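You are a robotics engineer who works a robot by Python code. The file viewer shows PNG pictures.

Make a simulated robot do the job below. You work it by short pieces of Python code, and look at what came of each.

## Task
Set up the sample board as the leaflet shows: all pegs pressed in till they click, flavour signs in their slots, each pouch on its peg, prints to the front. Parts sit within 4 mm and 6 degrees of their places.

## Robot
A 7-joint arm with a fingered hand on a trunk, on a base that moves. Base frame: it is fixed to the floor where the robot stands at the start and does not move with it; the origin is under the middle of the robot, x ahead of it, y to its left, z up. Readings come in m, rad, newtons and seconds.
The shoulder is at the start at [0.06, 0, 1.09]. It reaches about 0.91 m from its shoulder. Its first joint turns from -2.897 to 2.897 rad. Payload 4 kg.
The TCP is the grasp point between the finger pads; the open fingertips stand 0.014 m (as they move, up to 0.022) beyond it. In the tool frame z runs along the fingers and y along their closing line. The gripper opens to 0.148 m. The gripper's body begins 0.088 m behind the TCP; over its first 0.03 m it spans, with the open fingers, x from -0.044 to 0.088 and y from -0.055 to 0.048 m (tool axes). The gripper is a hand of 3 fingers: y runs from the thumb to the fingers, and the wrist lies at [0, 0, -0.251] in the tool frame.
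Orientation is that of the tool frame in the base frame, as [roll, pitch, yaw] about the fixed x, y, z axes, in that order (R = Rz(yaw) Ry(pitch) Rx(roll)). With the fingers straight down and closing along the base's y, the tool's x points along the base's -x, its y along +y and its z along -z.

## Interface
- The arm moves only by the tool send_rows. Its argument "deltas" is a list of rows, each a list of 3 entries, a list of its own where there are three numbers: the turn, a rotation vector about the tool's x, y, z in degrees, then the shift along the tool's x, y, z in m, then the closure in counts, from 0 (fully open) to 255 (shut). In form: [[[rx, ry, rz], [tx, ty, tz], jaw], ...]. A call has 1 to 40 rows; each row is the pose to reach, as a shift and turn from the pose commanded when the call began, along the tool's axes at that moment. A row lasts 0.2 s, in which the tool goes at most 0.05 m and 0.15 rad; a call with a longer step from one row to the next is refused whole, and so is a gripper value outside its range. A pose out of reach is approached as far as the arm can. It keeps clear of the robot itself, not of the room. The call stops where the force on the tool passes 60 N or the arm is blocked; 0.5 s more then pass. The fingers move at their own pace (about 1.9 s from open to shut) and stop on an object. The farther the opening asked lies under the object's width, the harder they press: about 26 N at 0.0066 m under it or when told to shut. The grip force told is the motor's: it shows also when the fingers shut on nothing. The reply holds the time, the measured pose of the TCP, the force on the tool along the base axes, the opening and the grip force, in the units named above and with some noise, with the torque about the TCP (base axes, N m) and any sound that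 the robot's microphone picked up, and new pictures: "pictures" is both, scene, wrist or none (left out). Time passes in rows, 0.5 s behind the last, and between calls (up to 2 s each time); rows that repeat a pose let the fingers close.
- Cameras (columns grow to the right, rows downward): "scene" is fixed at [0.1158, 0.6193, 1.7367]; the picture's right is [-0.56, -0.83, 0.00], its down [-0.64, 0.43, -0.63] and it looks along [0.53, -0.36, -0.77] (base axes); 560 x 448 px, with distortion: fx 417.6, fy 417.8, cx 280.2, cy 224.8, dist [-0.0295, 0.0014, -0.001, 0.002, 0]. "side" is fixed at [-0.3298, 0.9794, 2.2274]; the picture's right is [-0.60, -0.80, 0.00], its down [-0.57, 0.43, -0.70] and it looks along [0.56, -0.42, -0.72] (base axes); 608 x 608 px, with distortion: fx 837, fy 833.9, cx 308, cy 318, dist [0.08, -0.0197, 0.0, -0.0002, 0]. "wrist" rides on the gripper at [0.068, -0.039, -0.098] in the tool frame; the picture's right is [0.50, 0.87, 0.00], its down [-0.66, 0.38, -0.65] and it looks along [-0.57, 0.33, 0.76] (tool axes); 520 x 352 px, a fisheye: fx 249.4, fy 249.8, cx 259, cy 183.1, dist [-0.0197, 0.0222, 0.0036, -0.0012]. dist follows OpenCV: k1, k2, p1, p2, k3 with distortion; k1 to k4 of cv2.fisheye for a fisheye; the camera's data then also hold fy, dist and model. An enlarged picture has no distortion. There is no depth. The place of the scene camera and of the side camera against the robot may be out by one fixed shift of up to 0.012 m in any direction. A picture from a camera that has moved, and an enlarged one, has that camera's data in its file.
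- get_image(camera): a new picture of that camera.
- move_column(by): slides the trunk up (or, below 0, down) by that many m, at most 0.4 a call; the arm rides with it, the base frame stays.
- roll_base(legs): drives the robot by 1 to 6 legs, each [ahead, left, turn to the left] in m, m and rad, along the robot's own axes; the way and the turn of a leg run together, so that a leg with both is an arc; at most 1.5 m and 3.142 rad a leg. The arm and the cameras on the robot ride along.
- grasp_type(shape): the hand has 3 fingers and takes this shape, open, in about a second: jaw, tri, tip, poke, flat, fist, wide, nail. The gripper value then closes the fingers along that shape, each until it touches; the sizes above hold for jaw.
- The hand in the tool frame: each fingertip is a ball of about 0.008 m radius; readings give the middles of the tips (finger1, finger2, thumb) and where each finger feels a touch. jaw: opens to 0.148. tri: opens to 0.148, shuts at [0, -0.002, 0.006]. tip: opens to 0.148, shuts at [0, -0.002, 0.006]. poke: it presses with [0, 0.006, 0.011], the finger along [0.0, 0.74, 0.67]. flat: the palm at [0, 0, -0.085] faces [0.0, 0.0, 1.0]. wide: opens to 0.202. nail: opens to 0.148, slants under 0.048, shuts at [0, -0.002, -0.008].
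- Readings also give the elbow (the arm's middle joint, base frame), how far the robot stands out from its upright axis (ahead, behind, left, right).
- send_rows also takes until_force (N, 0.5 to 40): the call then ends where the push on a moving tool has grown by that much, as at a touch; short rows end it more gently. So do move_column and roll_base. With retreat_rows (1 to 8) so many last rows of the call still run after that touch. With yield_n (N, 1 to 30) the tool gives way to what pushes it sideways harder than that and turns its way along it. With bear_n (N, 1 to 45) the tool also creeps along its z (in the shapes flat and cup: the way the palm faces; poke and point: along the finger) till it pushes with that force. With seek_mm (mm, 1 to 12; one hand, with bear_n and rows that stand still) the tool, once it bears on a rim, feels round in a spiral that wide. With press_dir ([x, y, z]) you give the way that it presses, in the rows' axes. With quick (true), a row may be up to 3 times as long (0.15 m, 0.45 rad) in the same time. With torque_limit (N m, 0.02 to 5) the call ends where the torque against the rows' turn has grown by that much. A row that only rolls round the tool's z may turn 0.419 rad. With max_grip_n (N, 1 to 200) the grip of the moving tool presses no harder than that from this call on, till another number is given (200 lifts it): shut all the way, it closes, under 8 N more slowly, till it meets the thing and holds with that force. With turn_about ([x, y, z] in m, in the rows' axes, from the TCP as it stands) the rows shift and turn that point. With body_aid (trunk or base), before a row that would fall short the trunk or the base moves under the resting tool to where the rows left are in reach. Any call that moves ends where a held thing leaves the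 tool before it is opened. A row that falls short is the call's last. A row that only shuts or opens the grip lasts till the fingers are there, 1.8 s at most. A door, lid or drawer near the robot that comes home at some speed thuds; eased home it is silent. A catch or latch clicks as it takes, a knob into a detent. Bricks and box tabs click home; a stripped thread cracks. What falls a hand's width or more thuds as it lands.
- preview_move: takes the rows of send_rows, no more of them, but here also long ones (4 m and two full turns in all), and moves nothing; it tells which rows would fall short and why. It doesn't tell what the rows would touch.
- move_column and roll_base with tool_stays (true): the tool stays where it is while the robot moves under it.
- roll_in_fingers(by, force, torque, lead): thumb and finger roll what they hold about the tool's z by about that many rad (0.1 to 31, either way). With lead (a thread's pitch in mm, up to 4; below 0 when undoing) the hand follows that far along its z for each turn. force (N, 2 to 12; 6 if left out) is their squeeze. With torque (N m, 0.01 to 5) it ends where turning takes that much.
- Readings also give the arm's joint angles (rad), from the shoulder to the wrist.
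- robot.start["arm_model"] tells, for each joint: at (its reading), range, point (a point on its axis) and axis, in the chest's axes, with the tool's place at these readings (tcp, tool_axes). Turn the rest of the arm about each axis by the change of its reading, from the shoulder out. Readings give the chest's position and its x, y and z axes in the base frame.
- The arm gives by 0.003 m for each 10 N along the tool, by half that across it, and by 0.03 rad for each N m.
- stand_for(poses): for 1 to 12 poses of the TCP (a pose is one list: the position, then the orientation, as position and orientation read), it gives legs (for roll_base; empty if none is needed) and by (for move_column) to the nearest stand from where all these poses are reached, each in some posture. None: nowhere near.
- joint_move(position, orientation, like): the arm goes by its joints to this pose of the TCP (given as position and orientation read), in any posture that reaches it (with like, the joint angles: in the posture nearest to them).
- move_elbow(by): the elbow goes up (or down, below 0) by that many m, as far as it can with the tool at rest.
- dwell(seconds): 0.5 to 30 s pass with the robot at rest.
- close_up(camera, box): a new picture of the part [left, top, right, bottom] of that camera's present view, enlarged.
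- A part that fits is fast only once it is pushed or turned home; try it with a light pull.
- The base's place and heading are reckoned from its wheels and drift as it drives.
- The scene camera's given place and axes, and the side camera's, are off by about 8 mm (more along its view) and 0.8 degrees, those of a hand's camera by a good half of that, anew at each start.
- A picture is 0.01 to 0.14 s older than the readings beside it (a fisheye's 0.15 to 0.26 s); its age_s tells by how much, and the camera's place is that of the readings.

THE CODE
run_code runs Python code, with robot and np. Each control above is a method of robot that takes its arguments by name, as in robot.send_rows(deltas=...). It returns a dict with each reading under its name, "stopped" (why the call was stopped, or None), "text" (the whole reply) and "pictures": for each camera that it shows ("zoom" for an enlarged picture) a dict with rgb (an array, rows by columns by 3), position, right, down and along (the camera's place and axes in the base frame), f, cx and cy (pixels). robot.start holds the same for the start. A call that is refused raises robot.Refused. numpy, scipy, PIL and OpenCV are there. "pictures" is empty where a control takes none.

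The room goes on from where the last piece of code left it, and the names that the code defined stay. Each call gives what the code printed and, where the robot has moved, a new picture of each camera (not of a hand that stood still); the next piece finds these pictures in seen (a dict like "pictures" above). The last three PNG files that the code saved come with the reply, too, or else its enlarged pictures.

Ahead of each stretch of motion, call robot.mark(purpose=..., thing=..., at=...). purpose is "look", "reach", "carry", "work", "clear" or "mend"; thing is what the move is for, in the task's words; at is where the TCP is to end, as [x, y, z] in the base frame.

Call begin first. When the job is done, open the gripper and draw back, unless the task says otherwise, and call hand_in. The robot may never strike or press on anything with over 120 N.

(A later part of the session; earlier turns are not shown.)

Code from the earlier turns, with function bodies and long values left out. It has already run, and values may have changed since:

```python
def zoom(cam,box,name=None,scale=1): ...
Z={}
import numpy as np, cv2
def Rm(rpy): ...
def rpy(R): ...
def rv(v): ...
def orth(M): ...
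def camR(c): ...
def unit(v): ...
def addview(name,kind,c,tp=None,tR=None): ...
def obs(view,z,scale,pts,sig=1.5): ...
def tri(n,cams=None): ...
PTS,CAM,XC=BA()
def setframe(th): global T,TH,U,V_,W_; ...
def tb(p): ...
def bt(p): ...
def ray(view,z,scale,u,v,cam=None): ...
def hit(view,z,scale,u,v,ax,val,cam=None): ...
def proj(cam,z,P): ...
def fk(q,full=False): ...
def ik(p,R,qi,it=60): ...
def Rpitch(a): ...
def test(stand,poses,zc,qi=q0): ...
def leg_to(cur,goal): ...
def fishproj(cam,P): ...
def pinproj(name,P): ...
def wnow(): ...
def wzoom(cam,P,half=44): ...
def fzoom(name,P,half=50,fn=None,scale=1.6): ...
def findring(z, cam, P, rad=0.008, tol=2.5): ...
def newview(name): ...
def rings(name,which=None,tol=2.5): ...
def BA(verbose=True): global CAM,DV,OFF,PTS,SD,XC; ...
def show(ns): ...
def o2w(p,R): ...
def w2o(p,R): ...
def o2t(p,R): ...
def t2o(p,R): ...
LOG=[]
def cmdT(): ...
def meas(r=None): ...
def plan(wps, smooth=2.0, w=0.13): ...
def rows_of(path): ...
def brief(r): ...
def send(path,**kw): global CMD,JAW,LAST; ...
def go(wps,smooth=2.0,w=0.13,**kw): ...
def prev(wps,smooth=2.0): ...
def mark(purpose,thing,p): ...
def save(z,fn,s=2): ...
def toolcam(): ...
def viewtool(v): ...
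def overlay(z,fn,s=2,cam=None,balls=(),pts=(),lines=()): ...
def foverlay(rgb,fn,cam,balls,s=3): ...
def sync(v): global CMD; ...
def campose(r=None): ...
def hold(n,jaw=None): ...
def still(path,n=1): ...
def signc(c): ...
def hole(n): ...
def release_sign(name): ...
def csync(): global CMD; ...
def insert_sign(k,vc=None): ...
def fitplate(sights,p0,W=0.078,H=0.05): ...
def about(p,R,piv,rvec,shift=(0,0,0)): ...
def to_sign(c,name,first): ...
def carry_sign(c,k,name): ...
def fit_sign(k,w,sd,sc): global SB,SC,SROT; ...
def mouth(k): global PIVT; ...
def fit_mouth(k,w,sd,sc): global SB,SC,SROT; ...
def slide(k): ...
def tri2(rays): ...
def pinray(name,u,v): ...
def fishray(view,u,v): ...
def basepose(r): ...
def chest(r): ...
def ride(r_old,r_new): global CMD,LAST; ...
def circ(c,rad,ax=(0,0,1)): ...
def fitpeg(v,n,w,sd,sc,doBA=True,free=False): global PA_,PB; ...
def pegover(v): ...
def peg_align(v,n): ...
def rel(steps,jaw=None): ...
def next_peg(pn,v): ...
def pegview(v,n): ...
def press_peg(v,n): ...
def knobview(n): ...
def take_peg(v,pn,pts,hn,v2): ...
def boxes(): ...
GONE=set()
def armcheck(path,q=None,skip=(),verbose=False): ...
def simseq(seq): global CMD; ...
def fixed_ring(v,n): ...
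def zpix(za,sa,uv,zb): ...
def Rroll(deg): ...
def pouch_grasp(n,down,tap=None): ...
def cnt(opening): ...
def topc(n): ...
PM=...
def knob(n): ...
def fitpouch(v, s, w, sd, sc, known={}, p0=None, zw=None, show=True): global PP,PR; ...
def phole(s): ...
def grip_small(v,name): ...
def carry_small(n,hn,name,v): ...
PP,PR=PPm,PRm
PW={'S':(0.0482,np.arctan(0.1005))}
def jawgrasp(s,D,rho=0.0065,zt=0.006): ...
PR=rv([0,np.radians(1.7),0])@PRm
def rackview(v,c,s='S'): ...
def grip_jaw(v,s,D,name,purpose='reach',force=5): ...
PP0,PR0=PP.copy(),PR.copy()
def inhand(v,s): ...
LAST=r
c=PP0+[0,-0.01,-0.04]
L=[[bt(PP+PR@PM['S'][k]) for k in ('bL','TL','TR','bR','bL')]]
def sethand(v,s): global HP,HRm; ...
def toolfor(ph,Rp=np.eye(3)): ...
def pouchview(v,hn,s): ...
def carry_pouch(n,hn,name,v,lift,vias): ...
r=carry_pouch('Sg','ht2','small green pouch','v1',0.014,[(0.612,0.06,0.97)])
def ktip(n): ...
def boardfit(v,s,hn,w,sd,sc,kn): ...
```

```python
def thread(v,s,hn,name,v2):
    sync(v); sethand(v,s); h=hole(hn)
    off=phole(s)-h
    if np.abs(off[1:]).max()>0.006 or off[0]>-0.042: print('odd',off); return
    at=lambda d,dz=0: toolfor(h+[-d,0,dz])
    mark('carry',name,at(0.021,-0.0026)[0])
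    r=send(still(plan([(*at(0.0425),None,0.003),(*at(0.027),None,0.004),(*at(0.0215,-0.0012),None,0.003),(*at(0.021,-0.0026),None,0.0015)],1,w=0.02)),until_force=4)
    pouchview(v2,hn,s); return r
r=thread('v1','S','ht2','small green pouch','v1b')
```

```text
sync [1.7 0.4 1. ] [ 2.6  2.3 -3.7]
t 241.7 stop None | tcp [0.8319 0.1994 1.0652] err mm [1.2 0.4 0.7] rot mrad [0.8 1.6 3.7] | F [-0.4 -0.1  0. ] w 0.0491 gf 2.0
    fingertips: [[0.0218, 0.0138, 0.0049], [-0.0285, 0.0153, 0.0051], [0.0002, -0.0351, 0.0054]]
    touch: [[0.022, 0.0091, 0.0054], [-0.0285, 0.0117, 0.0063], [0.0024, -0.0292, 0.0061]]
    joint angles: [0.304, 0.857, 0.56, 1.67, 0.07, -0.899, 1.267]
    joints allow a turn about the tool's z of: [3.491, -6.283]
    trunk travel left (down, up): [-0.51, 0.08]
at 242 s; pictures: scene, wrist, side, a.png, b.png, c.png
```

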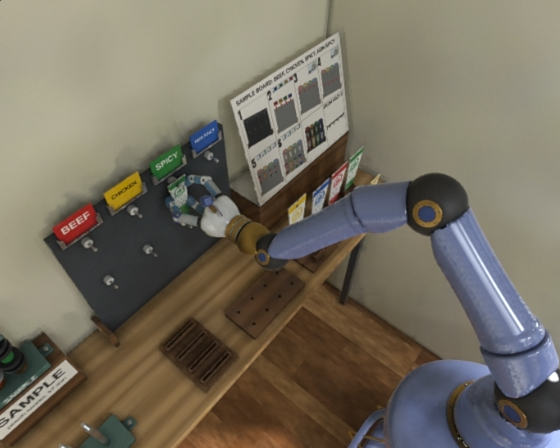

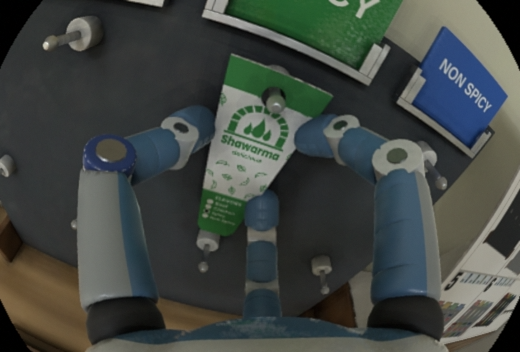

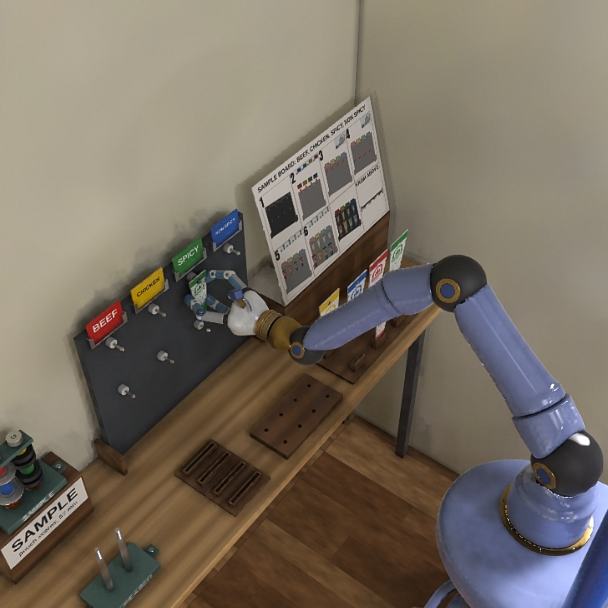

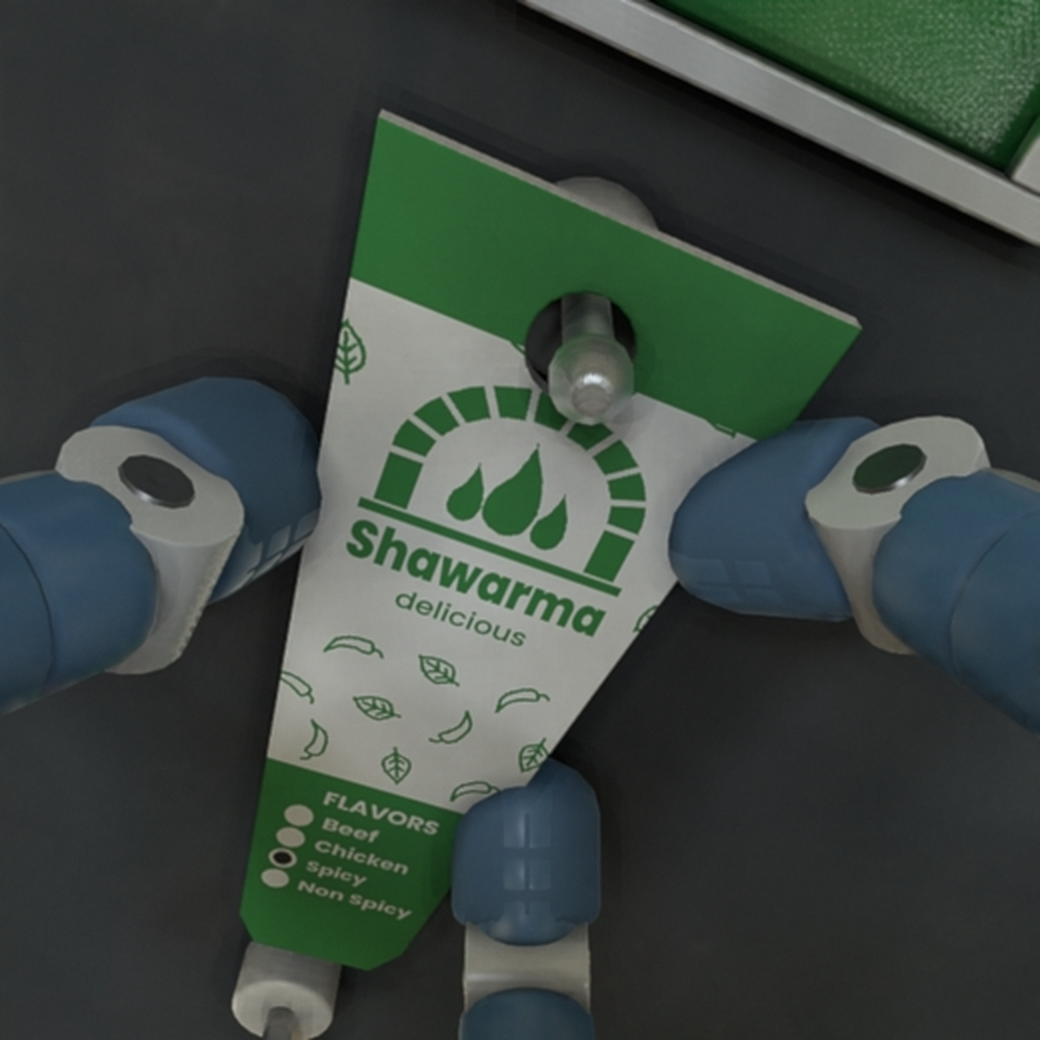

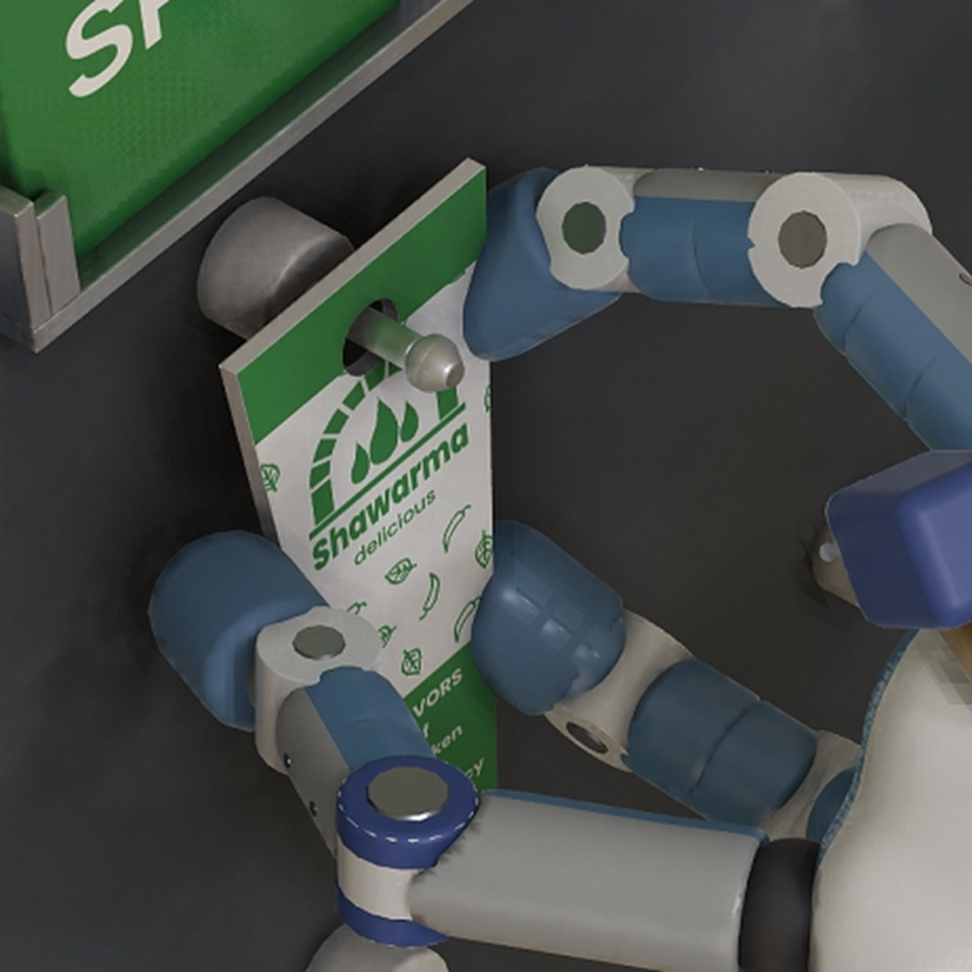

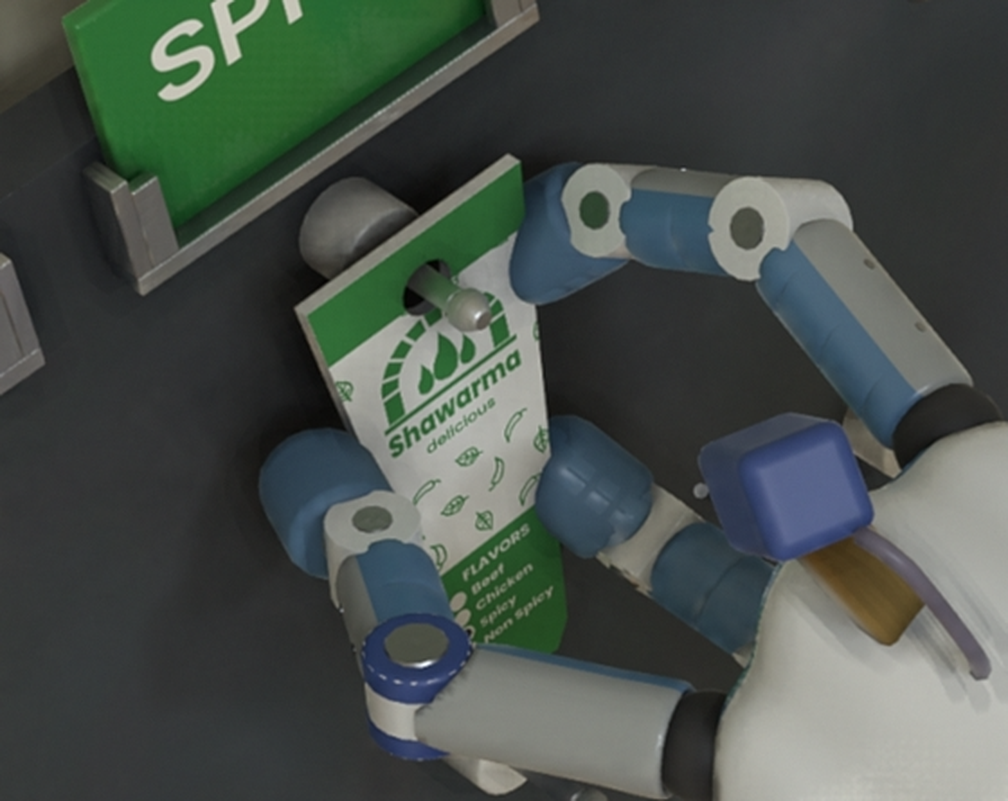

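```python
boardfit('v1b','S','ht2',dict(TL=(379,118),TR=(861,329),aL=(349,277),bL=(267,759),h=(580,348)),dict(TL=(237,375),TR=(485,167),aL=(255,445),h=(370,337)),dict(TL=(308,316),TR=(520,161),aL=(330,368),h=(428,288)),dict(tht2=(592,399),kht2=(592,381)))
```

```text
res {'wTL': 0.4, 'wTR': 1.3, 'waL': 1.4, 'wbL': 0.9, 'wh': 0.8, 'sdTL': 0.6, 'sdTR': 0.5, 'sdaL': 0.5, 'sdh': 0.7, 'scTL': 0.9, 'scTR': 0.5, 'scaL': 1.0, 'sch': 0.8, 'tht2': 0.5, 'kht2': 0.6}
top [0.8338 0.2069 1.1102] +- [0.27 0.2  0.29] roll,pitch,yaw deg [ 0.11 -0.11  0.6 ] cam shift [-0.2  0.3 -1.3 -0.2 -0.1  0.3]
hole middle in tool [ 31.3 -12.7   4.3] normal in tool deg [0.27 0.83]
mid-plane z at the tips (mm) [np.float64(4.0), np.float64(4.2), np.float64(4.8)] tips z [4.9, 5.1, 5.4] top in tool [ 43.  -14.5   4.3] roll in tool -8.7
hole from peg foot mm [-20.54  -0.05  -1.59]
at 242 s; pictures: a.png
```

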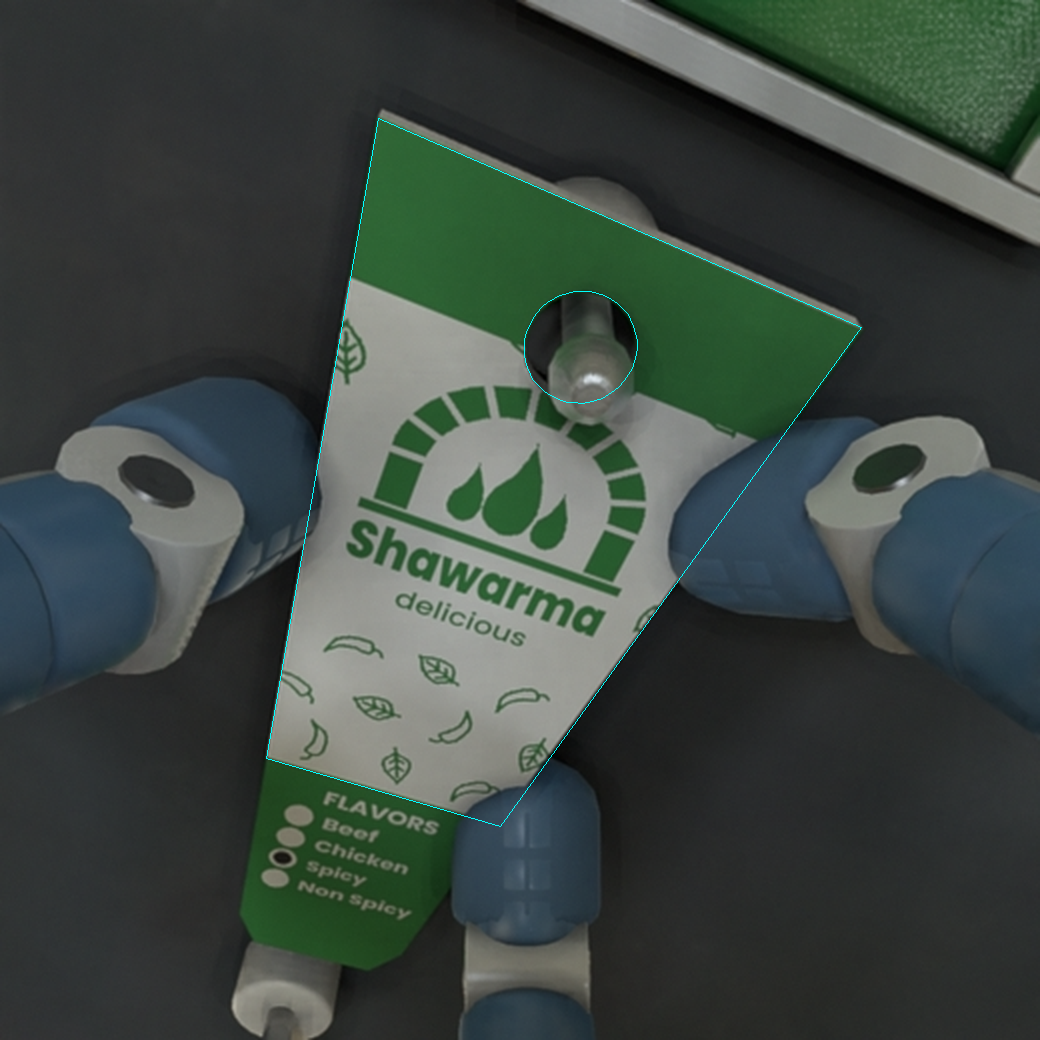

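```python
def release_path(dz,op):
    p,R=cmdT(); w0=LAST['grip_width']; y=R[:,1]; out=[]
    ops=[w0+0.004,w0+0.009,w0+0.016,op]
    if abs(dz)>0.0004: out.append((*t2o(p+[0,0,dz],R),255))
    for o in ops: out.append((*t2o(p+[0,0,dz]+y*0.125*(min(o,w0+0.016)-w0),R),cnt(o)))
    return out
p,R=cmdT(); mark('clear','small green pouch',p+[-0.04,0,0])
r=send(release_path(-0.0012,0.074)); pouchview('v1c','ht2','S')
```

```text
t 243.7 stop None | tcp [0.8308 0.1962 1.0631] err mm [ 0.2 -0.9  0.1] rot mrad [0.8 1.7 2.7] | F [-0.5 -0.2 -0.4] w 0.073 gf 0.1
    fingertips: [[0.0391, 0.0228, 0.0054], [-0.0385, 0.0219, 0.0067], [-0.0004, -0.0442, 0.0061]]
    joint angles: [0.309, 0.86, 0.56, 1.674, 0.061, -0.901, 1.272]
    joints allow a turn about the tool's z of: [3.491, -6.283]
    trunk travel left (down, up): [-0.51, 0.08]
at 244 s; pictures: scene, wrist, side, a.png, b.png, c.png
```

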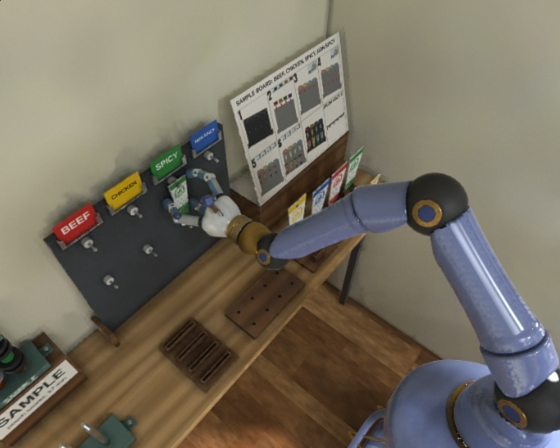

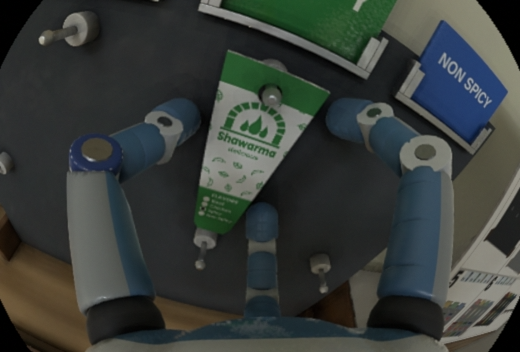

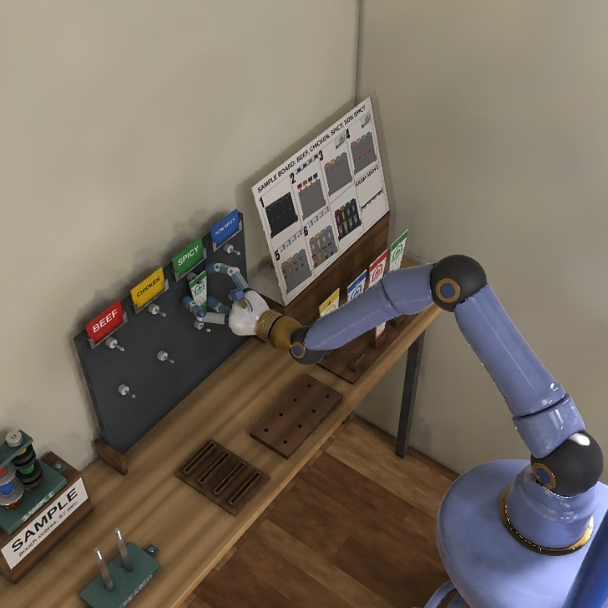

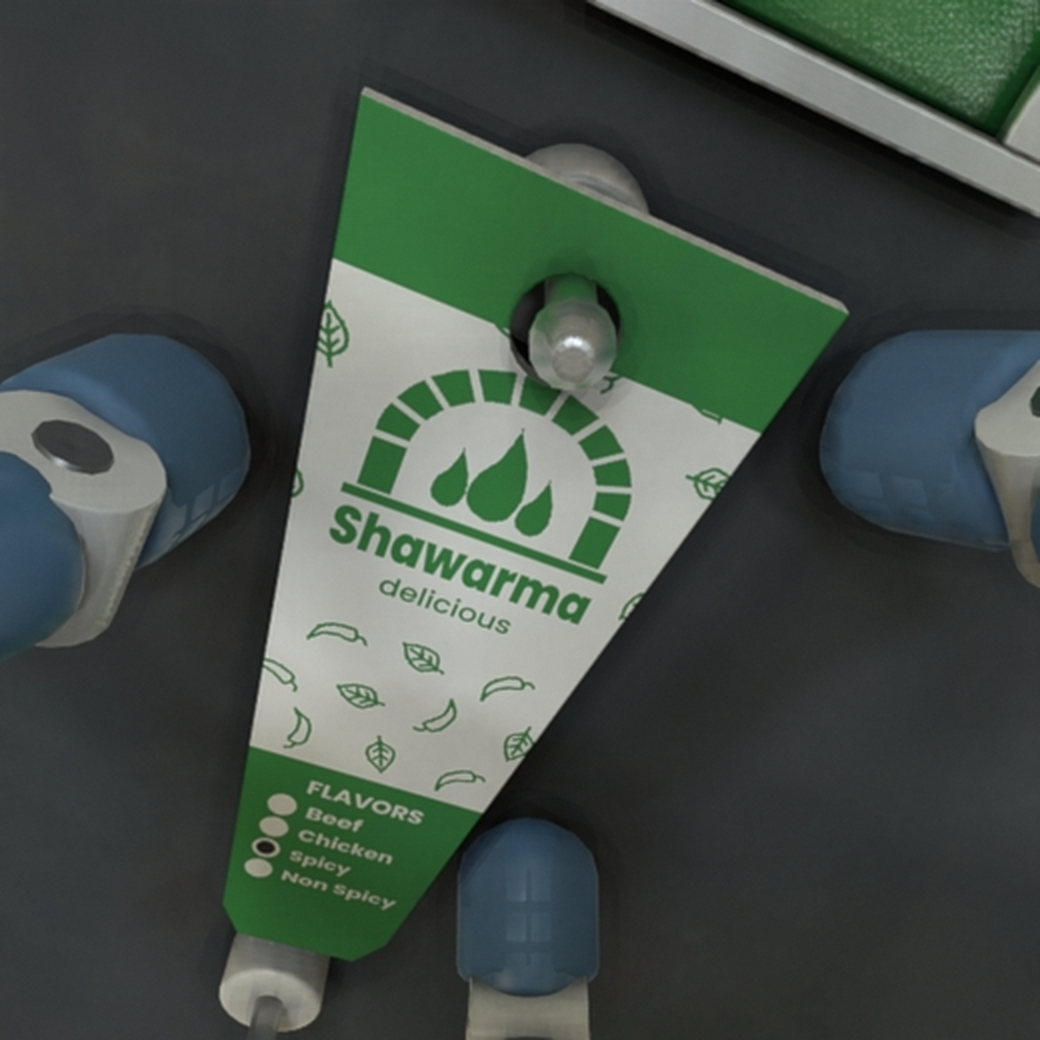

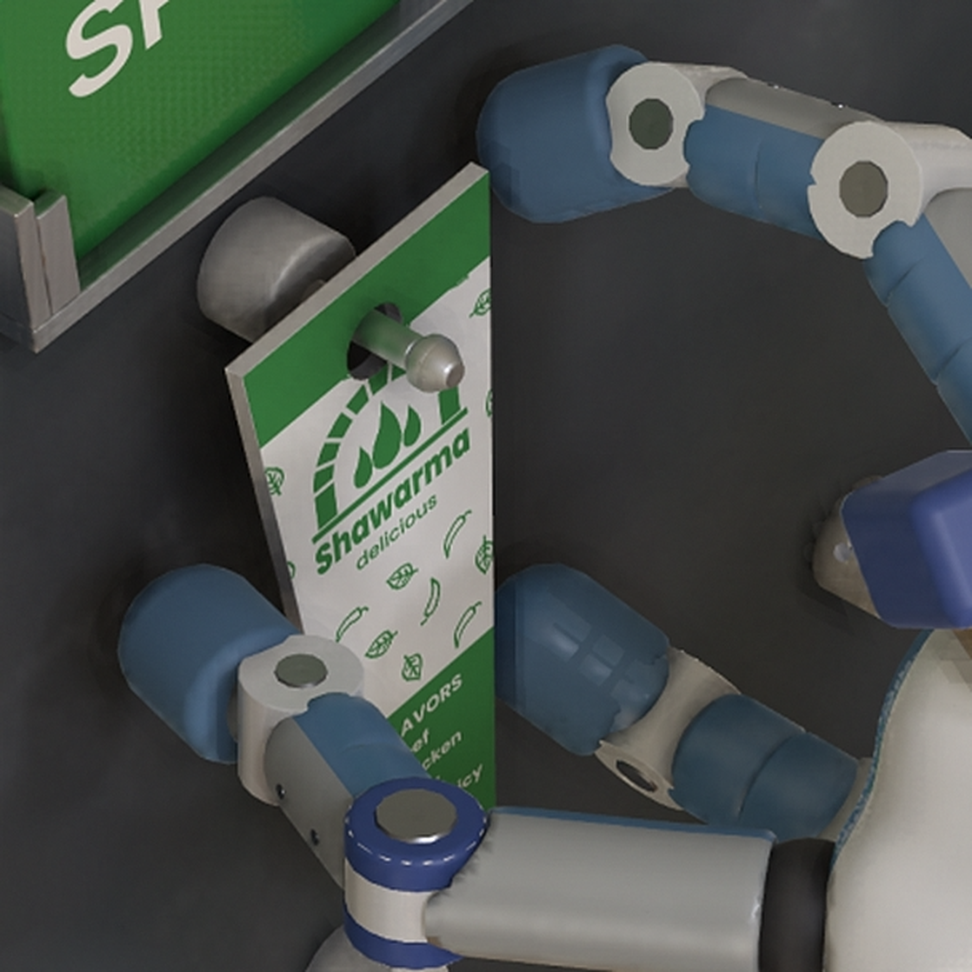

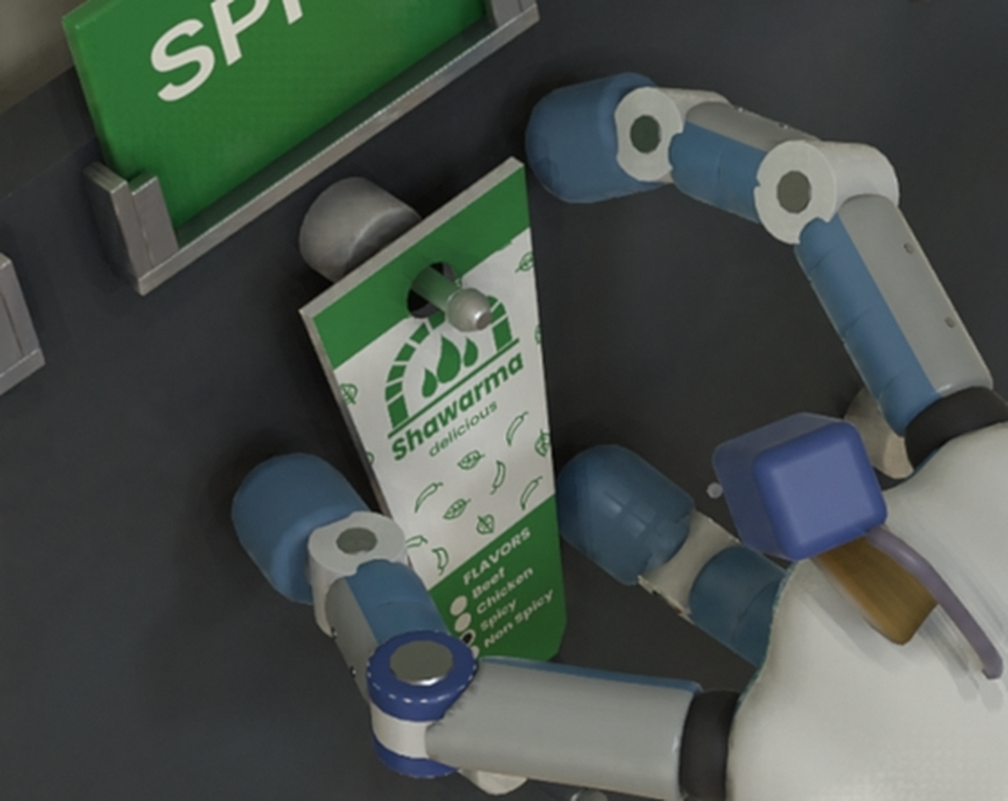

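```python
boardfit('v1c','S','ht2',dict(TL=(362,95),TR=(848,313),aL=(332,257),aR=(758,433),bL=(250,746),bR=(483,814),h=(565,331)),dict(TL=(242,378),TR=(489,171),aL=(260,448),aR=(489,258),h=(374,341),bR=(494,628)),dict(TL=(314,318),TR=(523,164),aL=(335,370),aR=(529,227),h=(432,290),bR=(554,496)),dict(tht2=(570,362)))
def jawgrasp(s,D,rp=0.005,rt=0.006,zt=0.0056):
    W,t=PW[s]; e=np.array([-np.cos(t),-np.sin(t)]); nL=np.array([np.cos(t),-np.sin(t)])
    M=np.array([[e[0],0.5],[nL[0],-e@nL]]); b=np.array([rp+D*e[1]-W/2*e[0],rt+D*nL[1]+W/2*nL[0]])
    ya,r=np.linalg.solve(M,b)
    return PP+PR@[0.0015-zt,ya,-D],PR@Rroll(np.degrees(t)),r
def to_rack(n,name,v,D,vias,prevname,pitch=-2.4,dr=0.0125,dry=False):
    global PP,PR
    s=n[0]; PP=topc(n)+[-0.0025,0,0.0007]; PR=rv([0,np.radians(pitch),0])
    G,R,r_=jawgrasp(s,D); nn=PR[:,0]; p,Rc=cmdT(); op=2*(r_+dr-0.008); print('r',r_,'opening',op)
    w1=[(p+[-0.014,0,0],None,None,0.008),(p+[-0.05,0,0],None,None,0.022)]
    wps=w1+[(np.array(q,float),R,cnt(op),0.044) for q in vias]+[(G-nn*0.05+[0,0.004,0.008],R,cnt(op),0.04),(G-nn*0.036,None,None,0.014),(G-nn*0.030,None,None,0.005)]
    path=still(plan(wps,2)); t=robot.preview_move(deltas=rows_of(path))['text']; armcheck(path,skip=('table',))
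    if 'every row is in reach' not in t or dry: print(t); return
    mark('reach',name,G); r=send(path); rackview(v,PP+[0,0,-0.045 if s=='S' else -0.06],s); return r
r=to_rack('Sr','small red pouch','u2',0.039,[(0.60,0.05,0.975),(0.548,-0.06,0.905)],'small green pouch')
```

```text
res {'wTL': 0.1, 'wTR': 1.1, 'waL': 1.4, 'waR': 1.2, 'wbL': 2.4, 'wbR': 0.7, 'wh': 0.8, 'sdTL': 1.1, 'sdTR': 0.6, 'sdaL': 0.7, 'sdaR': 1.3, 'sdh': 0.2, 'sdbR': 0.4, 'scTL': 1.0, 'scTR': 1.0, 'scaL': 1.3, 'scaR': 0.5, 'sch': 0.8, 'scbR': 1.7, 'tht2': 0.9}
top [0.8342 0.2058 1.1086] +- [0.3  0.23 0.34] roll,pitch,yaw deg [ 0.95 -0.21  1.24] cam shift [-1.3 -0.3 -0.2  1.7  1.   0.5]
hole middle in tool [ 31.8 -14.8   4.8] normal in tool deg [0.21 0.2 ]
mid-plane z at the tips (mm) [np.float64(4.7), np.float64(4.9), np.float64(5.0)] tips z [5.4, 6.7, 6.1] top in tool [ 43.6 -16.4   4.8] roll in tool -8.0
hole from peg foot mm [-20.16  -0.87  -3.22]
r 0.03456665645685582 opening 0.07813331291371163
ik err 0.0002 q end [ 0.91  1.16  0.05  2.01 -0.9  -1.6   1.62] closest [('Sr', np.float64(0.019)), ('Sb', np.float64(0.036)), ('Ly', np.float64(0.06)), ('Lb', np.float64(0.091))]
t 247.8 stop None | tcp [ 0.5631 -0.1199  0.8604] err mm [ 1.1 -0.5 -0.5] rot mrad [ 1.5 -2.2  2. ] | F [-0.1 -0.3 -0.3] w 0.0774 gf 0.0
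    fingertips: [[0.0403, 0.0231, 0.006], [-0.0395, 0.0231, 0.0055], [0.0003, -0.047, 0.0049]]
    joint angles: [0.92, 1.164, 0.056, 2.007, -0.902, -1.592, 1.618]
    joints allow a turn about the tool's z of: [1.745, -5.236]
    trunk travel left (down, up): [-0.51, 0.08]
at 248 s; pictures: scene, wrist, side, a.png, b.png, c.png
```

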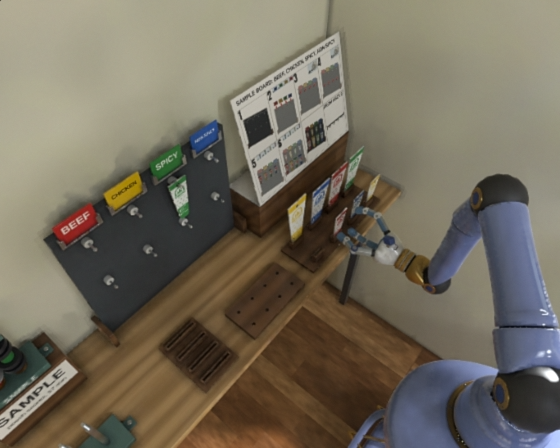

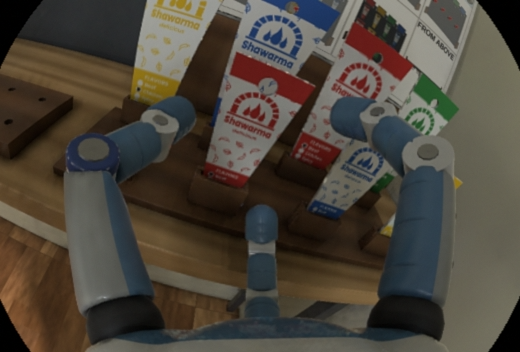

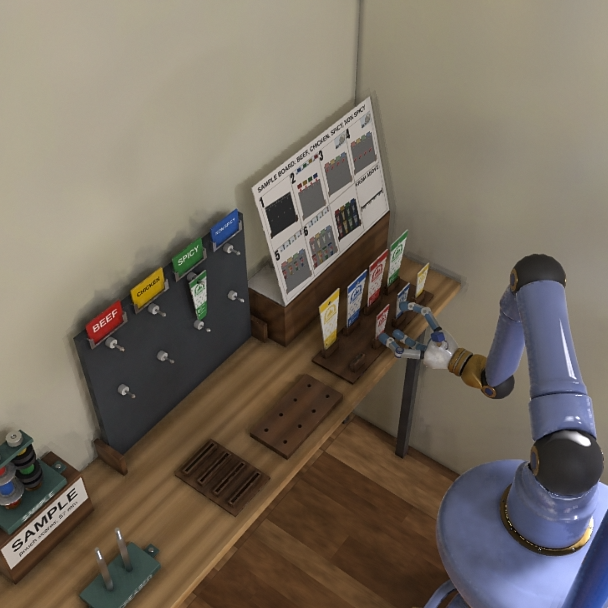

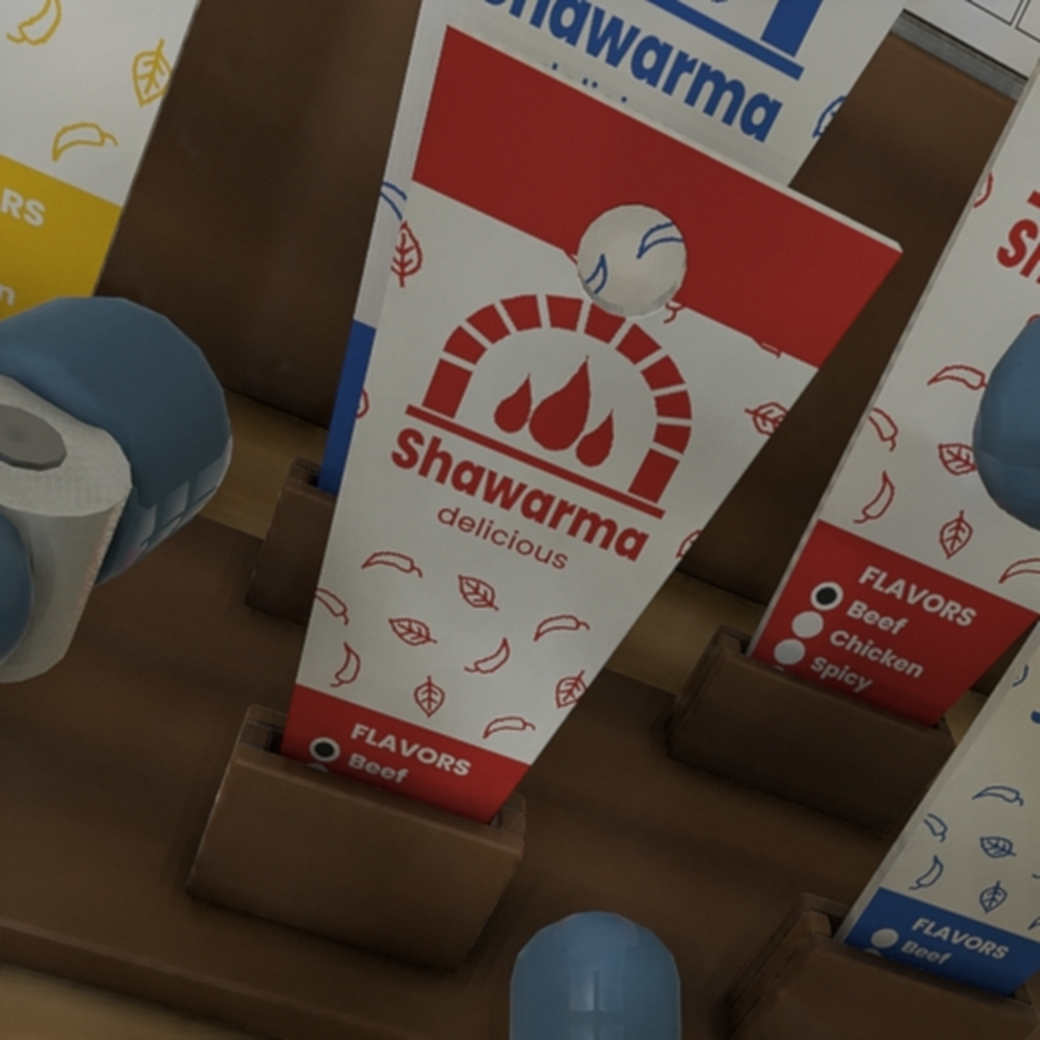

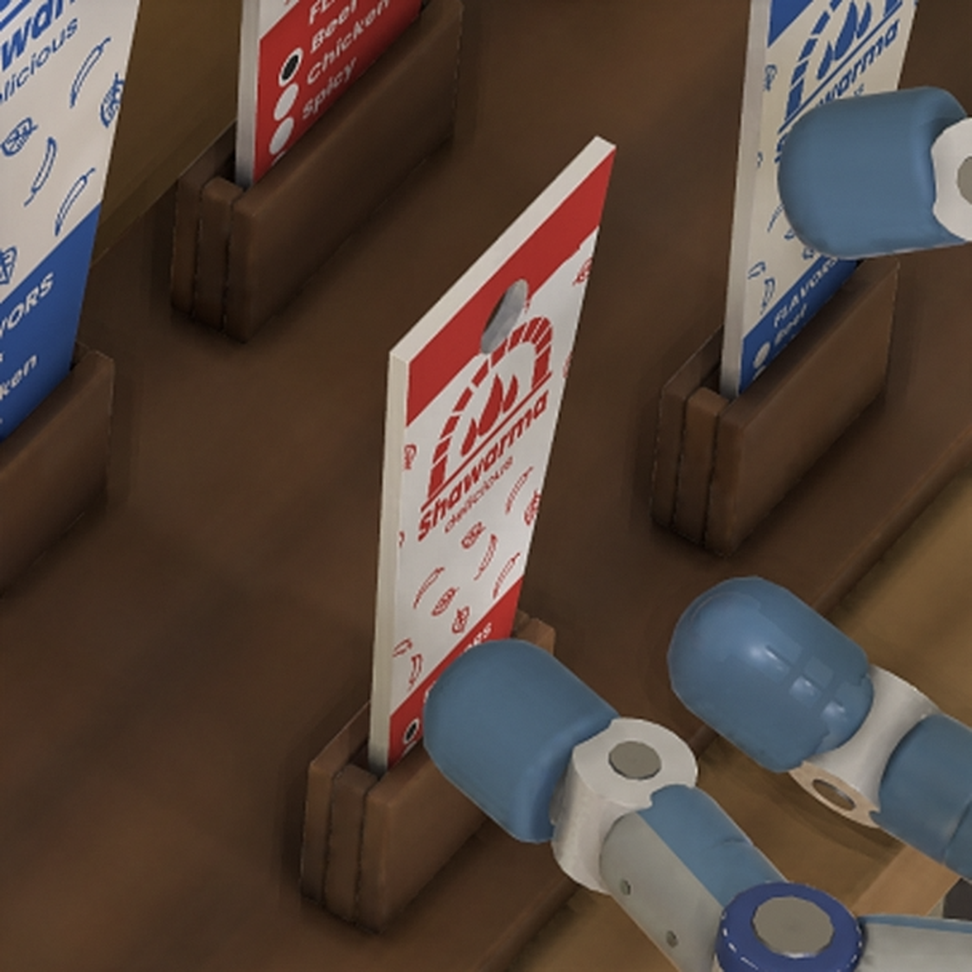

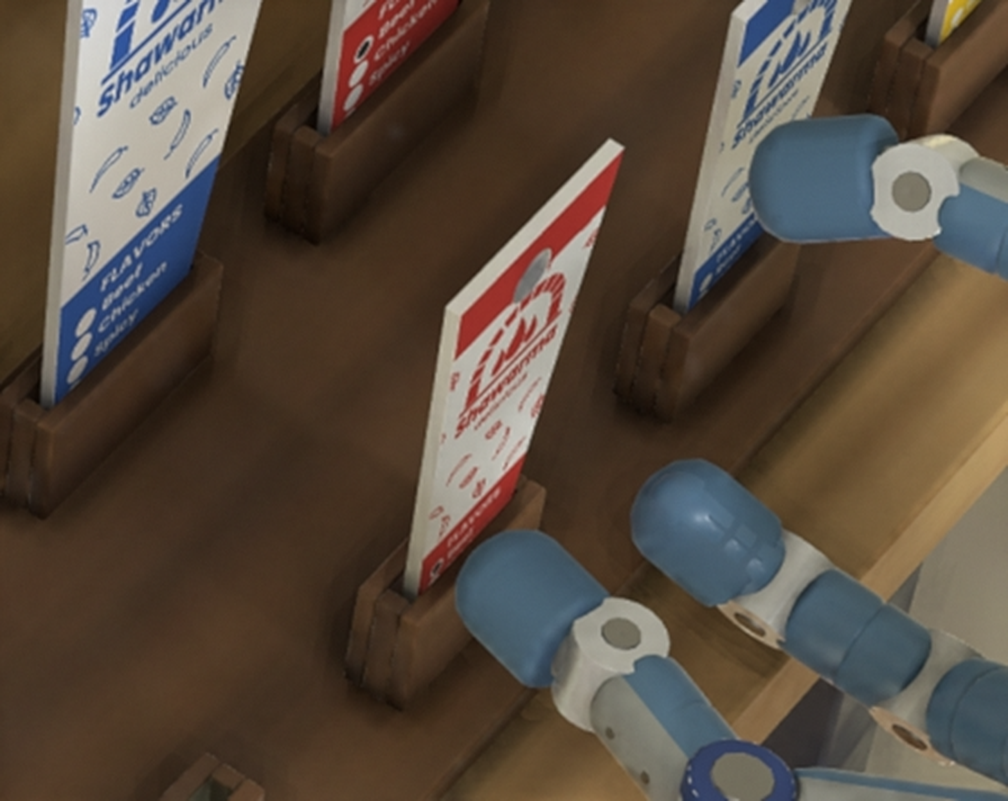

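```python
fitpouch('u2','S',dict(TL=(447,25),TR=(902,252),aL=(413,178),aR=(818,367),bL=(295,684),bR=(530,765),h=(632,261)),
 dict(TL=(409,362),TR=(615,147),aL=(406,427),aR=(600,225),bL=(392,717),bR=(523,574),h=(506,317)),
 dict(TL=(460,313),TR=(624,147),aL=(454,361),aR=(607,202),bL=(423,562),bR=(524,455),h=(533,274)),p0=PP,show=False)
G,R,r_=jawgrasp('S',0.039); print(G,r_, G-viewtool('u2')[0])
```

```text
res {'wTL': 1.4, 'wTR': 1.3, 'waL': 1.2, 'waR': 0.6, 'wbL': 1.9, 'wbR': 2.4, 'wh': 0.5, 'sdTL': 1.0, 'sdTR': 0.9, 'sdaL': 0.1, 'sdaR': 0.9, 'sdbL': 3.4, 'sdbR': 0.8, 'sdh': 1.5, 'scTL': 1.6, 'scTR': 0.7, 'scaL': 0.4, 'scaR': 1.2, 'scbL': 1.4, 'scbR': 3.7, 'sch': 0.4}
top [ 0.5951 -0.1121  0.9002] +- [0.37 0.67 0.81] roll,pitch,yaw deg [ 0.02 -2.33 -0.  ] cam shift [-1.  -0.7 -2.7 -1.   1.  -0. ]
hole middle in tool [ 26.  -11.3  35.7] normal in tool deg [-0.21  0.13]
[ 0.5926 -0.1199  0.8611] 0.03456665645685582 [0.03   0.0008 0.0013]
at 248 s; pictures: none, as the robot has not moved
```

```python
def ntouch(r): return sum(t is not None for t in (r.get('touch') or []))
def grip_jaw(v,s,D,name,purpose='reach',force=2):
    sync(v)
    G,R,r_=jawgrasp(s,D); n=PR[:,0]
    print('from',np.round((cmdT()[0]-G)*1000,1))
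    mark(purpose,name,G)
    r=send(plan([(G-n*0.018,R,None,0.008),(G-n*0.003,None,None,0.008),(G,None,None,0.003)],1))
    if np.abs(r['ft_force']).max()>3: print('force'); return r
    r=send(hold(2,255),max_grip_n=force)
    return r
def heldview(v,s):
    newview(v); Z[v]=zoom('wrist',[160,45,360,245] if s=='S' else [150,0,400,250]); save(Z[v],'a.png',2)
    c=bt(PP+[0,0,-0.035 if s=='S' else -0.05]); Z[v+'side']=fzoom('side',c,28 if s=='S' else 42,'b.png'); Z[v+'scene']=fzoom('scene',c,25 if s=='S' else 36,'c.png',1.8)
r=grip_jaw('u2','S',0.039,'small red pouch')
if ntouch(r)==3:
    p,R=cmdT(); mark('carry','small red pouch',hole('ht0')+[-0.026,-0.008,-0.03])
    r=send(plan([(p+PR[:,2]*0.010+[0.0005,0,0],None,None,0.003)],1))
heldview('u2h','S')
```

```text
sync [ 0.7 -1.4 -1.1] [ 1.3 -2.7  1.8]
from [-30.   -0.8  -1.3]
t 249.5 stop None | tcp [ 0.5942 -0.1202  0.8623] err mm [ 1.6 -0.3  1.2] rot mrad [ 0.2 -2.9  3.1] | F [-0.1  0.7  0.1] w 0.0774 gf 0.0
    fingertips: [[0.0403, 0.0231, 0.006], [-0.0395, 0.0231, 0.0055], [0.0003, -0.047, 0.0049]]
    joint angles: [0.887, 1.169, 0.091, 1.944, -0.857, -1.531, 1.639]
    joints allow a turn about the tool's z of: [2.094, -6.109]
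    trunk travel left (down, up): [-0.51, 0.08]
t 251.2 stop None | tcp [ 0.5943 -0.1202  0.8623] err mm [ 1.7 -0.3  1.2] rot mrad [ 1.2 -3.3  1.1] | F [ 1.  -0.2 -0.2] w 0.0531 gf 2.1
    mean force: [0.02, 0.02, -0.17]
    fingertips: [[0.0289, 0.017, 0.0065], [-0.0274, 0.016, 0.0063], [0.0, -0.0362, 0.0058]]
    touch: [[0.0287, 0.0099, 0.0022], [-0.0277, 0.0089, 0.0042], [0.0014, -0.0296, 0.003]]
    joint angles: [0.887, 1.169, 0.091, 1.944, -0.857, -1.531, 1.639]
    joints allow a turn about the tool's z of: [2.094, -6.109]
    trunk travel left (down, up): [-0.51, 0.08]
t 252.7 stop None | tcp [ 0.5934 -0.1197  0.8712] err mm [0.7 0.2 0.1] rot mrad [ 1.2 -3.3  1.1] | F [ 0.3  0.3 -1.4] w 0.0483 gf 2.1
    fingertips: [[0.0258, 0.0147, 0.0051], [-0.0248, 0.0151, 0.0061], [0.0005, -0.0328, 0.0062]]
    touch: [-, [-0.0268, 0.0095, 0.0004], [0.001, -0.0284, -0.0019]]
    joint angles: [0.888, 1.14, 0.094, 1.963, -0.855, -1.524, 1.646]
    joints allow a turn about the tool's z of: [2.269, -6.109]
    trunk travel left (down, up): [-0.51, 0.08]
at 253 s; pictures: scene, wrist, side, a.png, b.png, c.png
```

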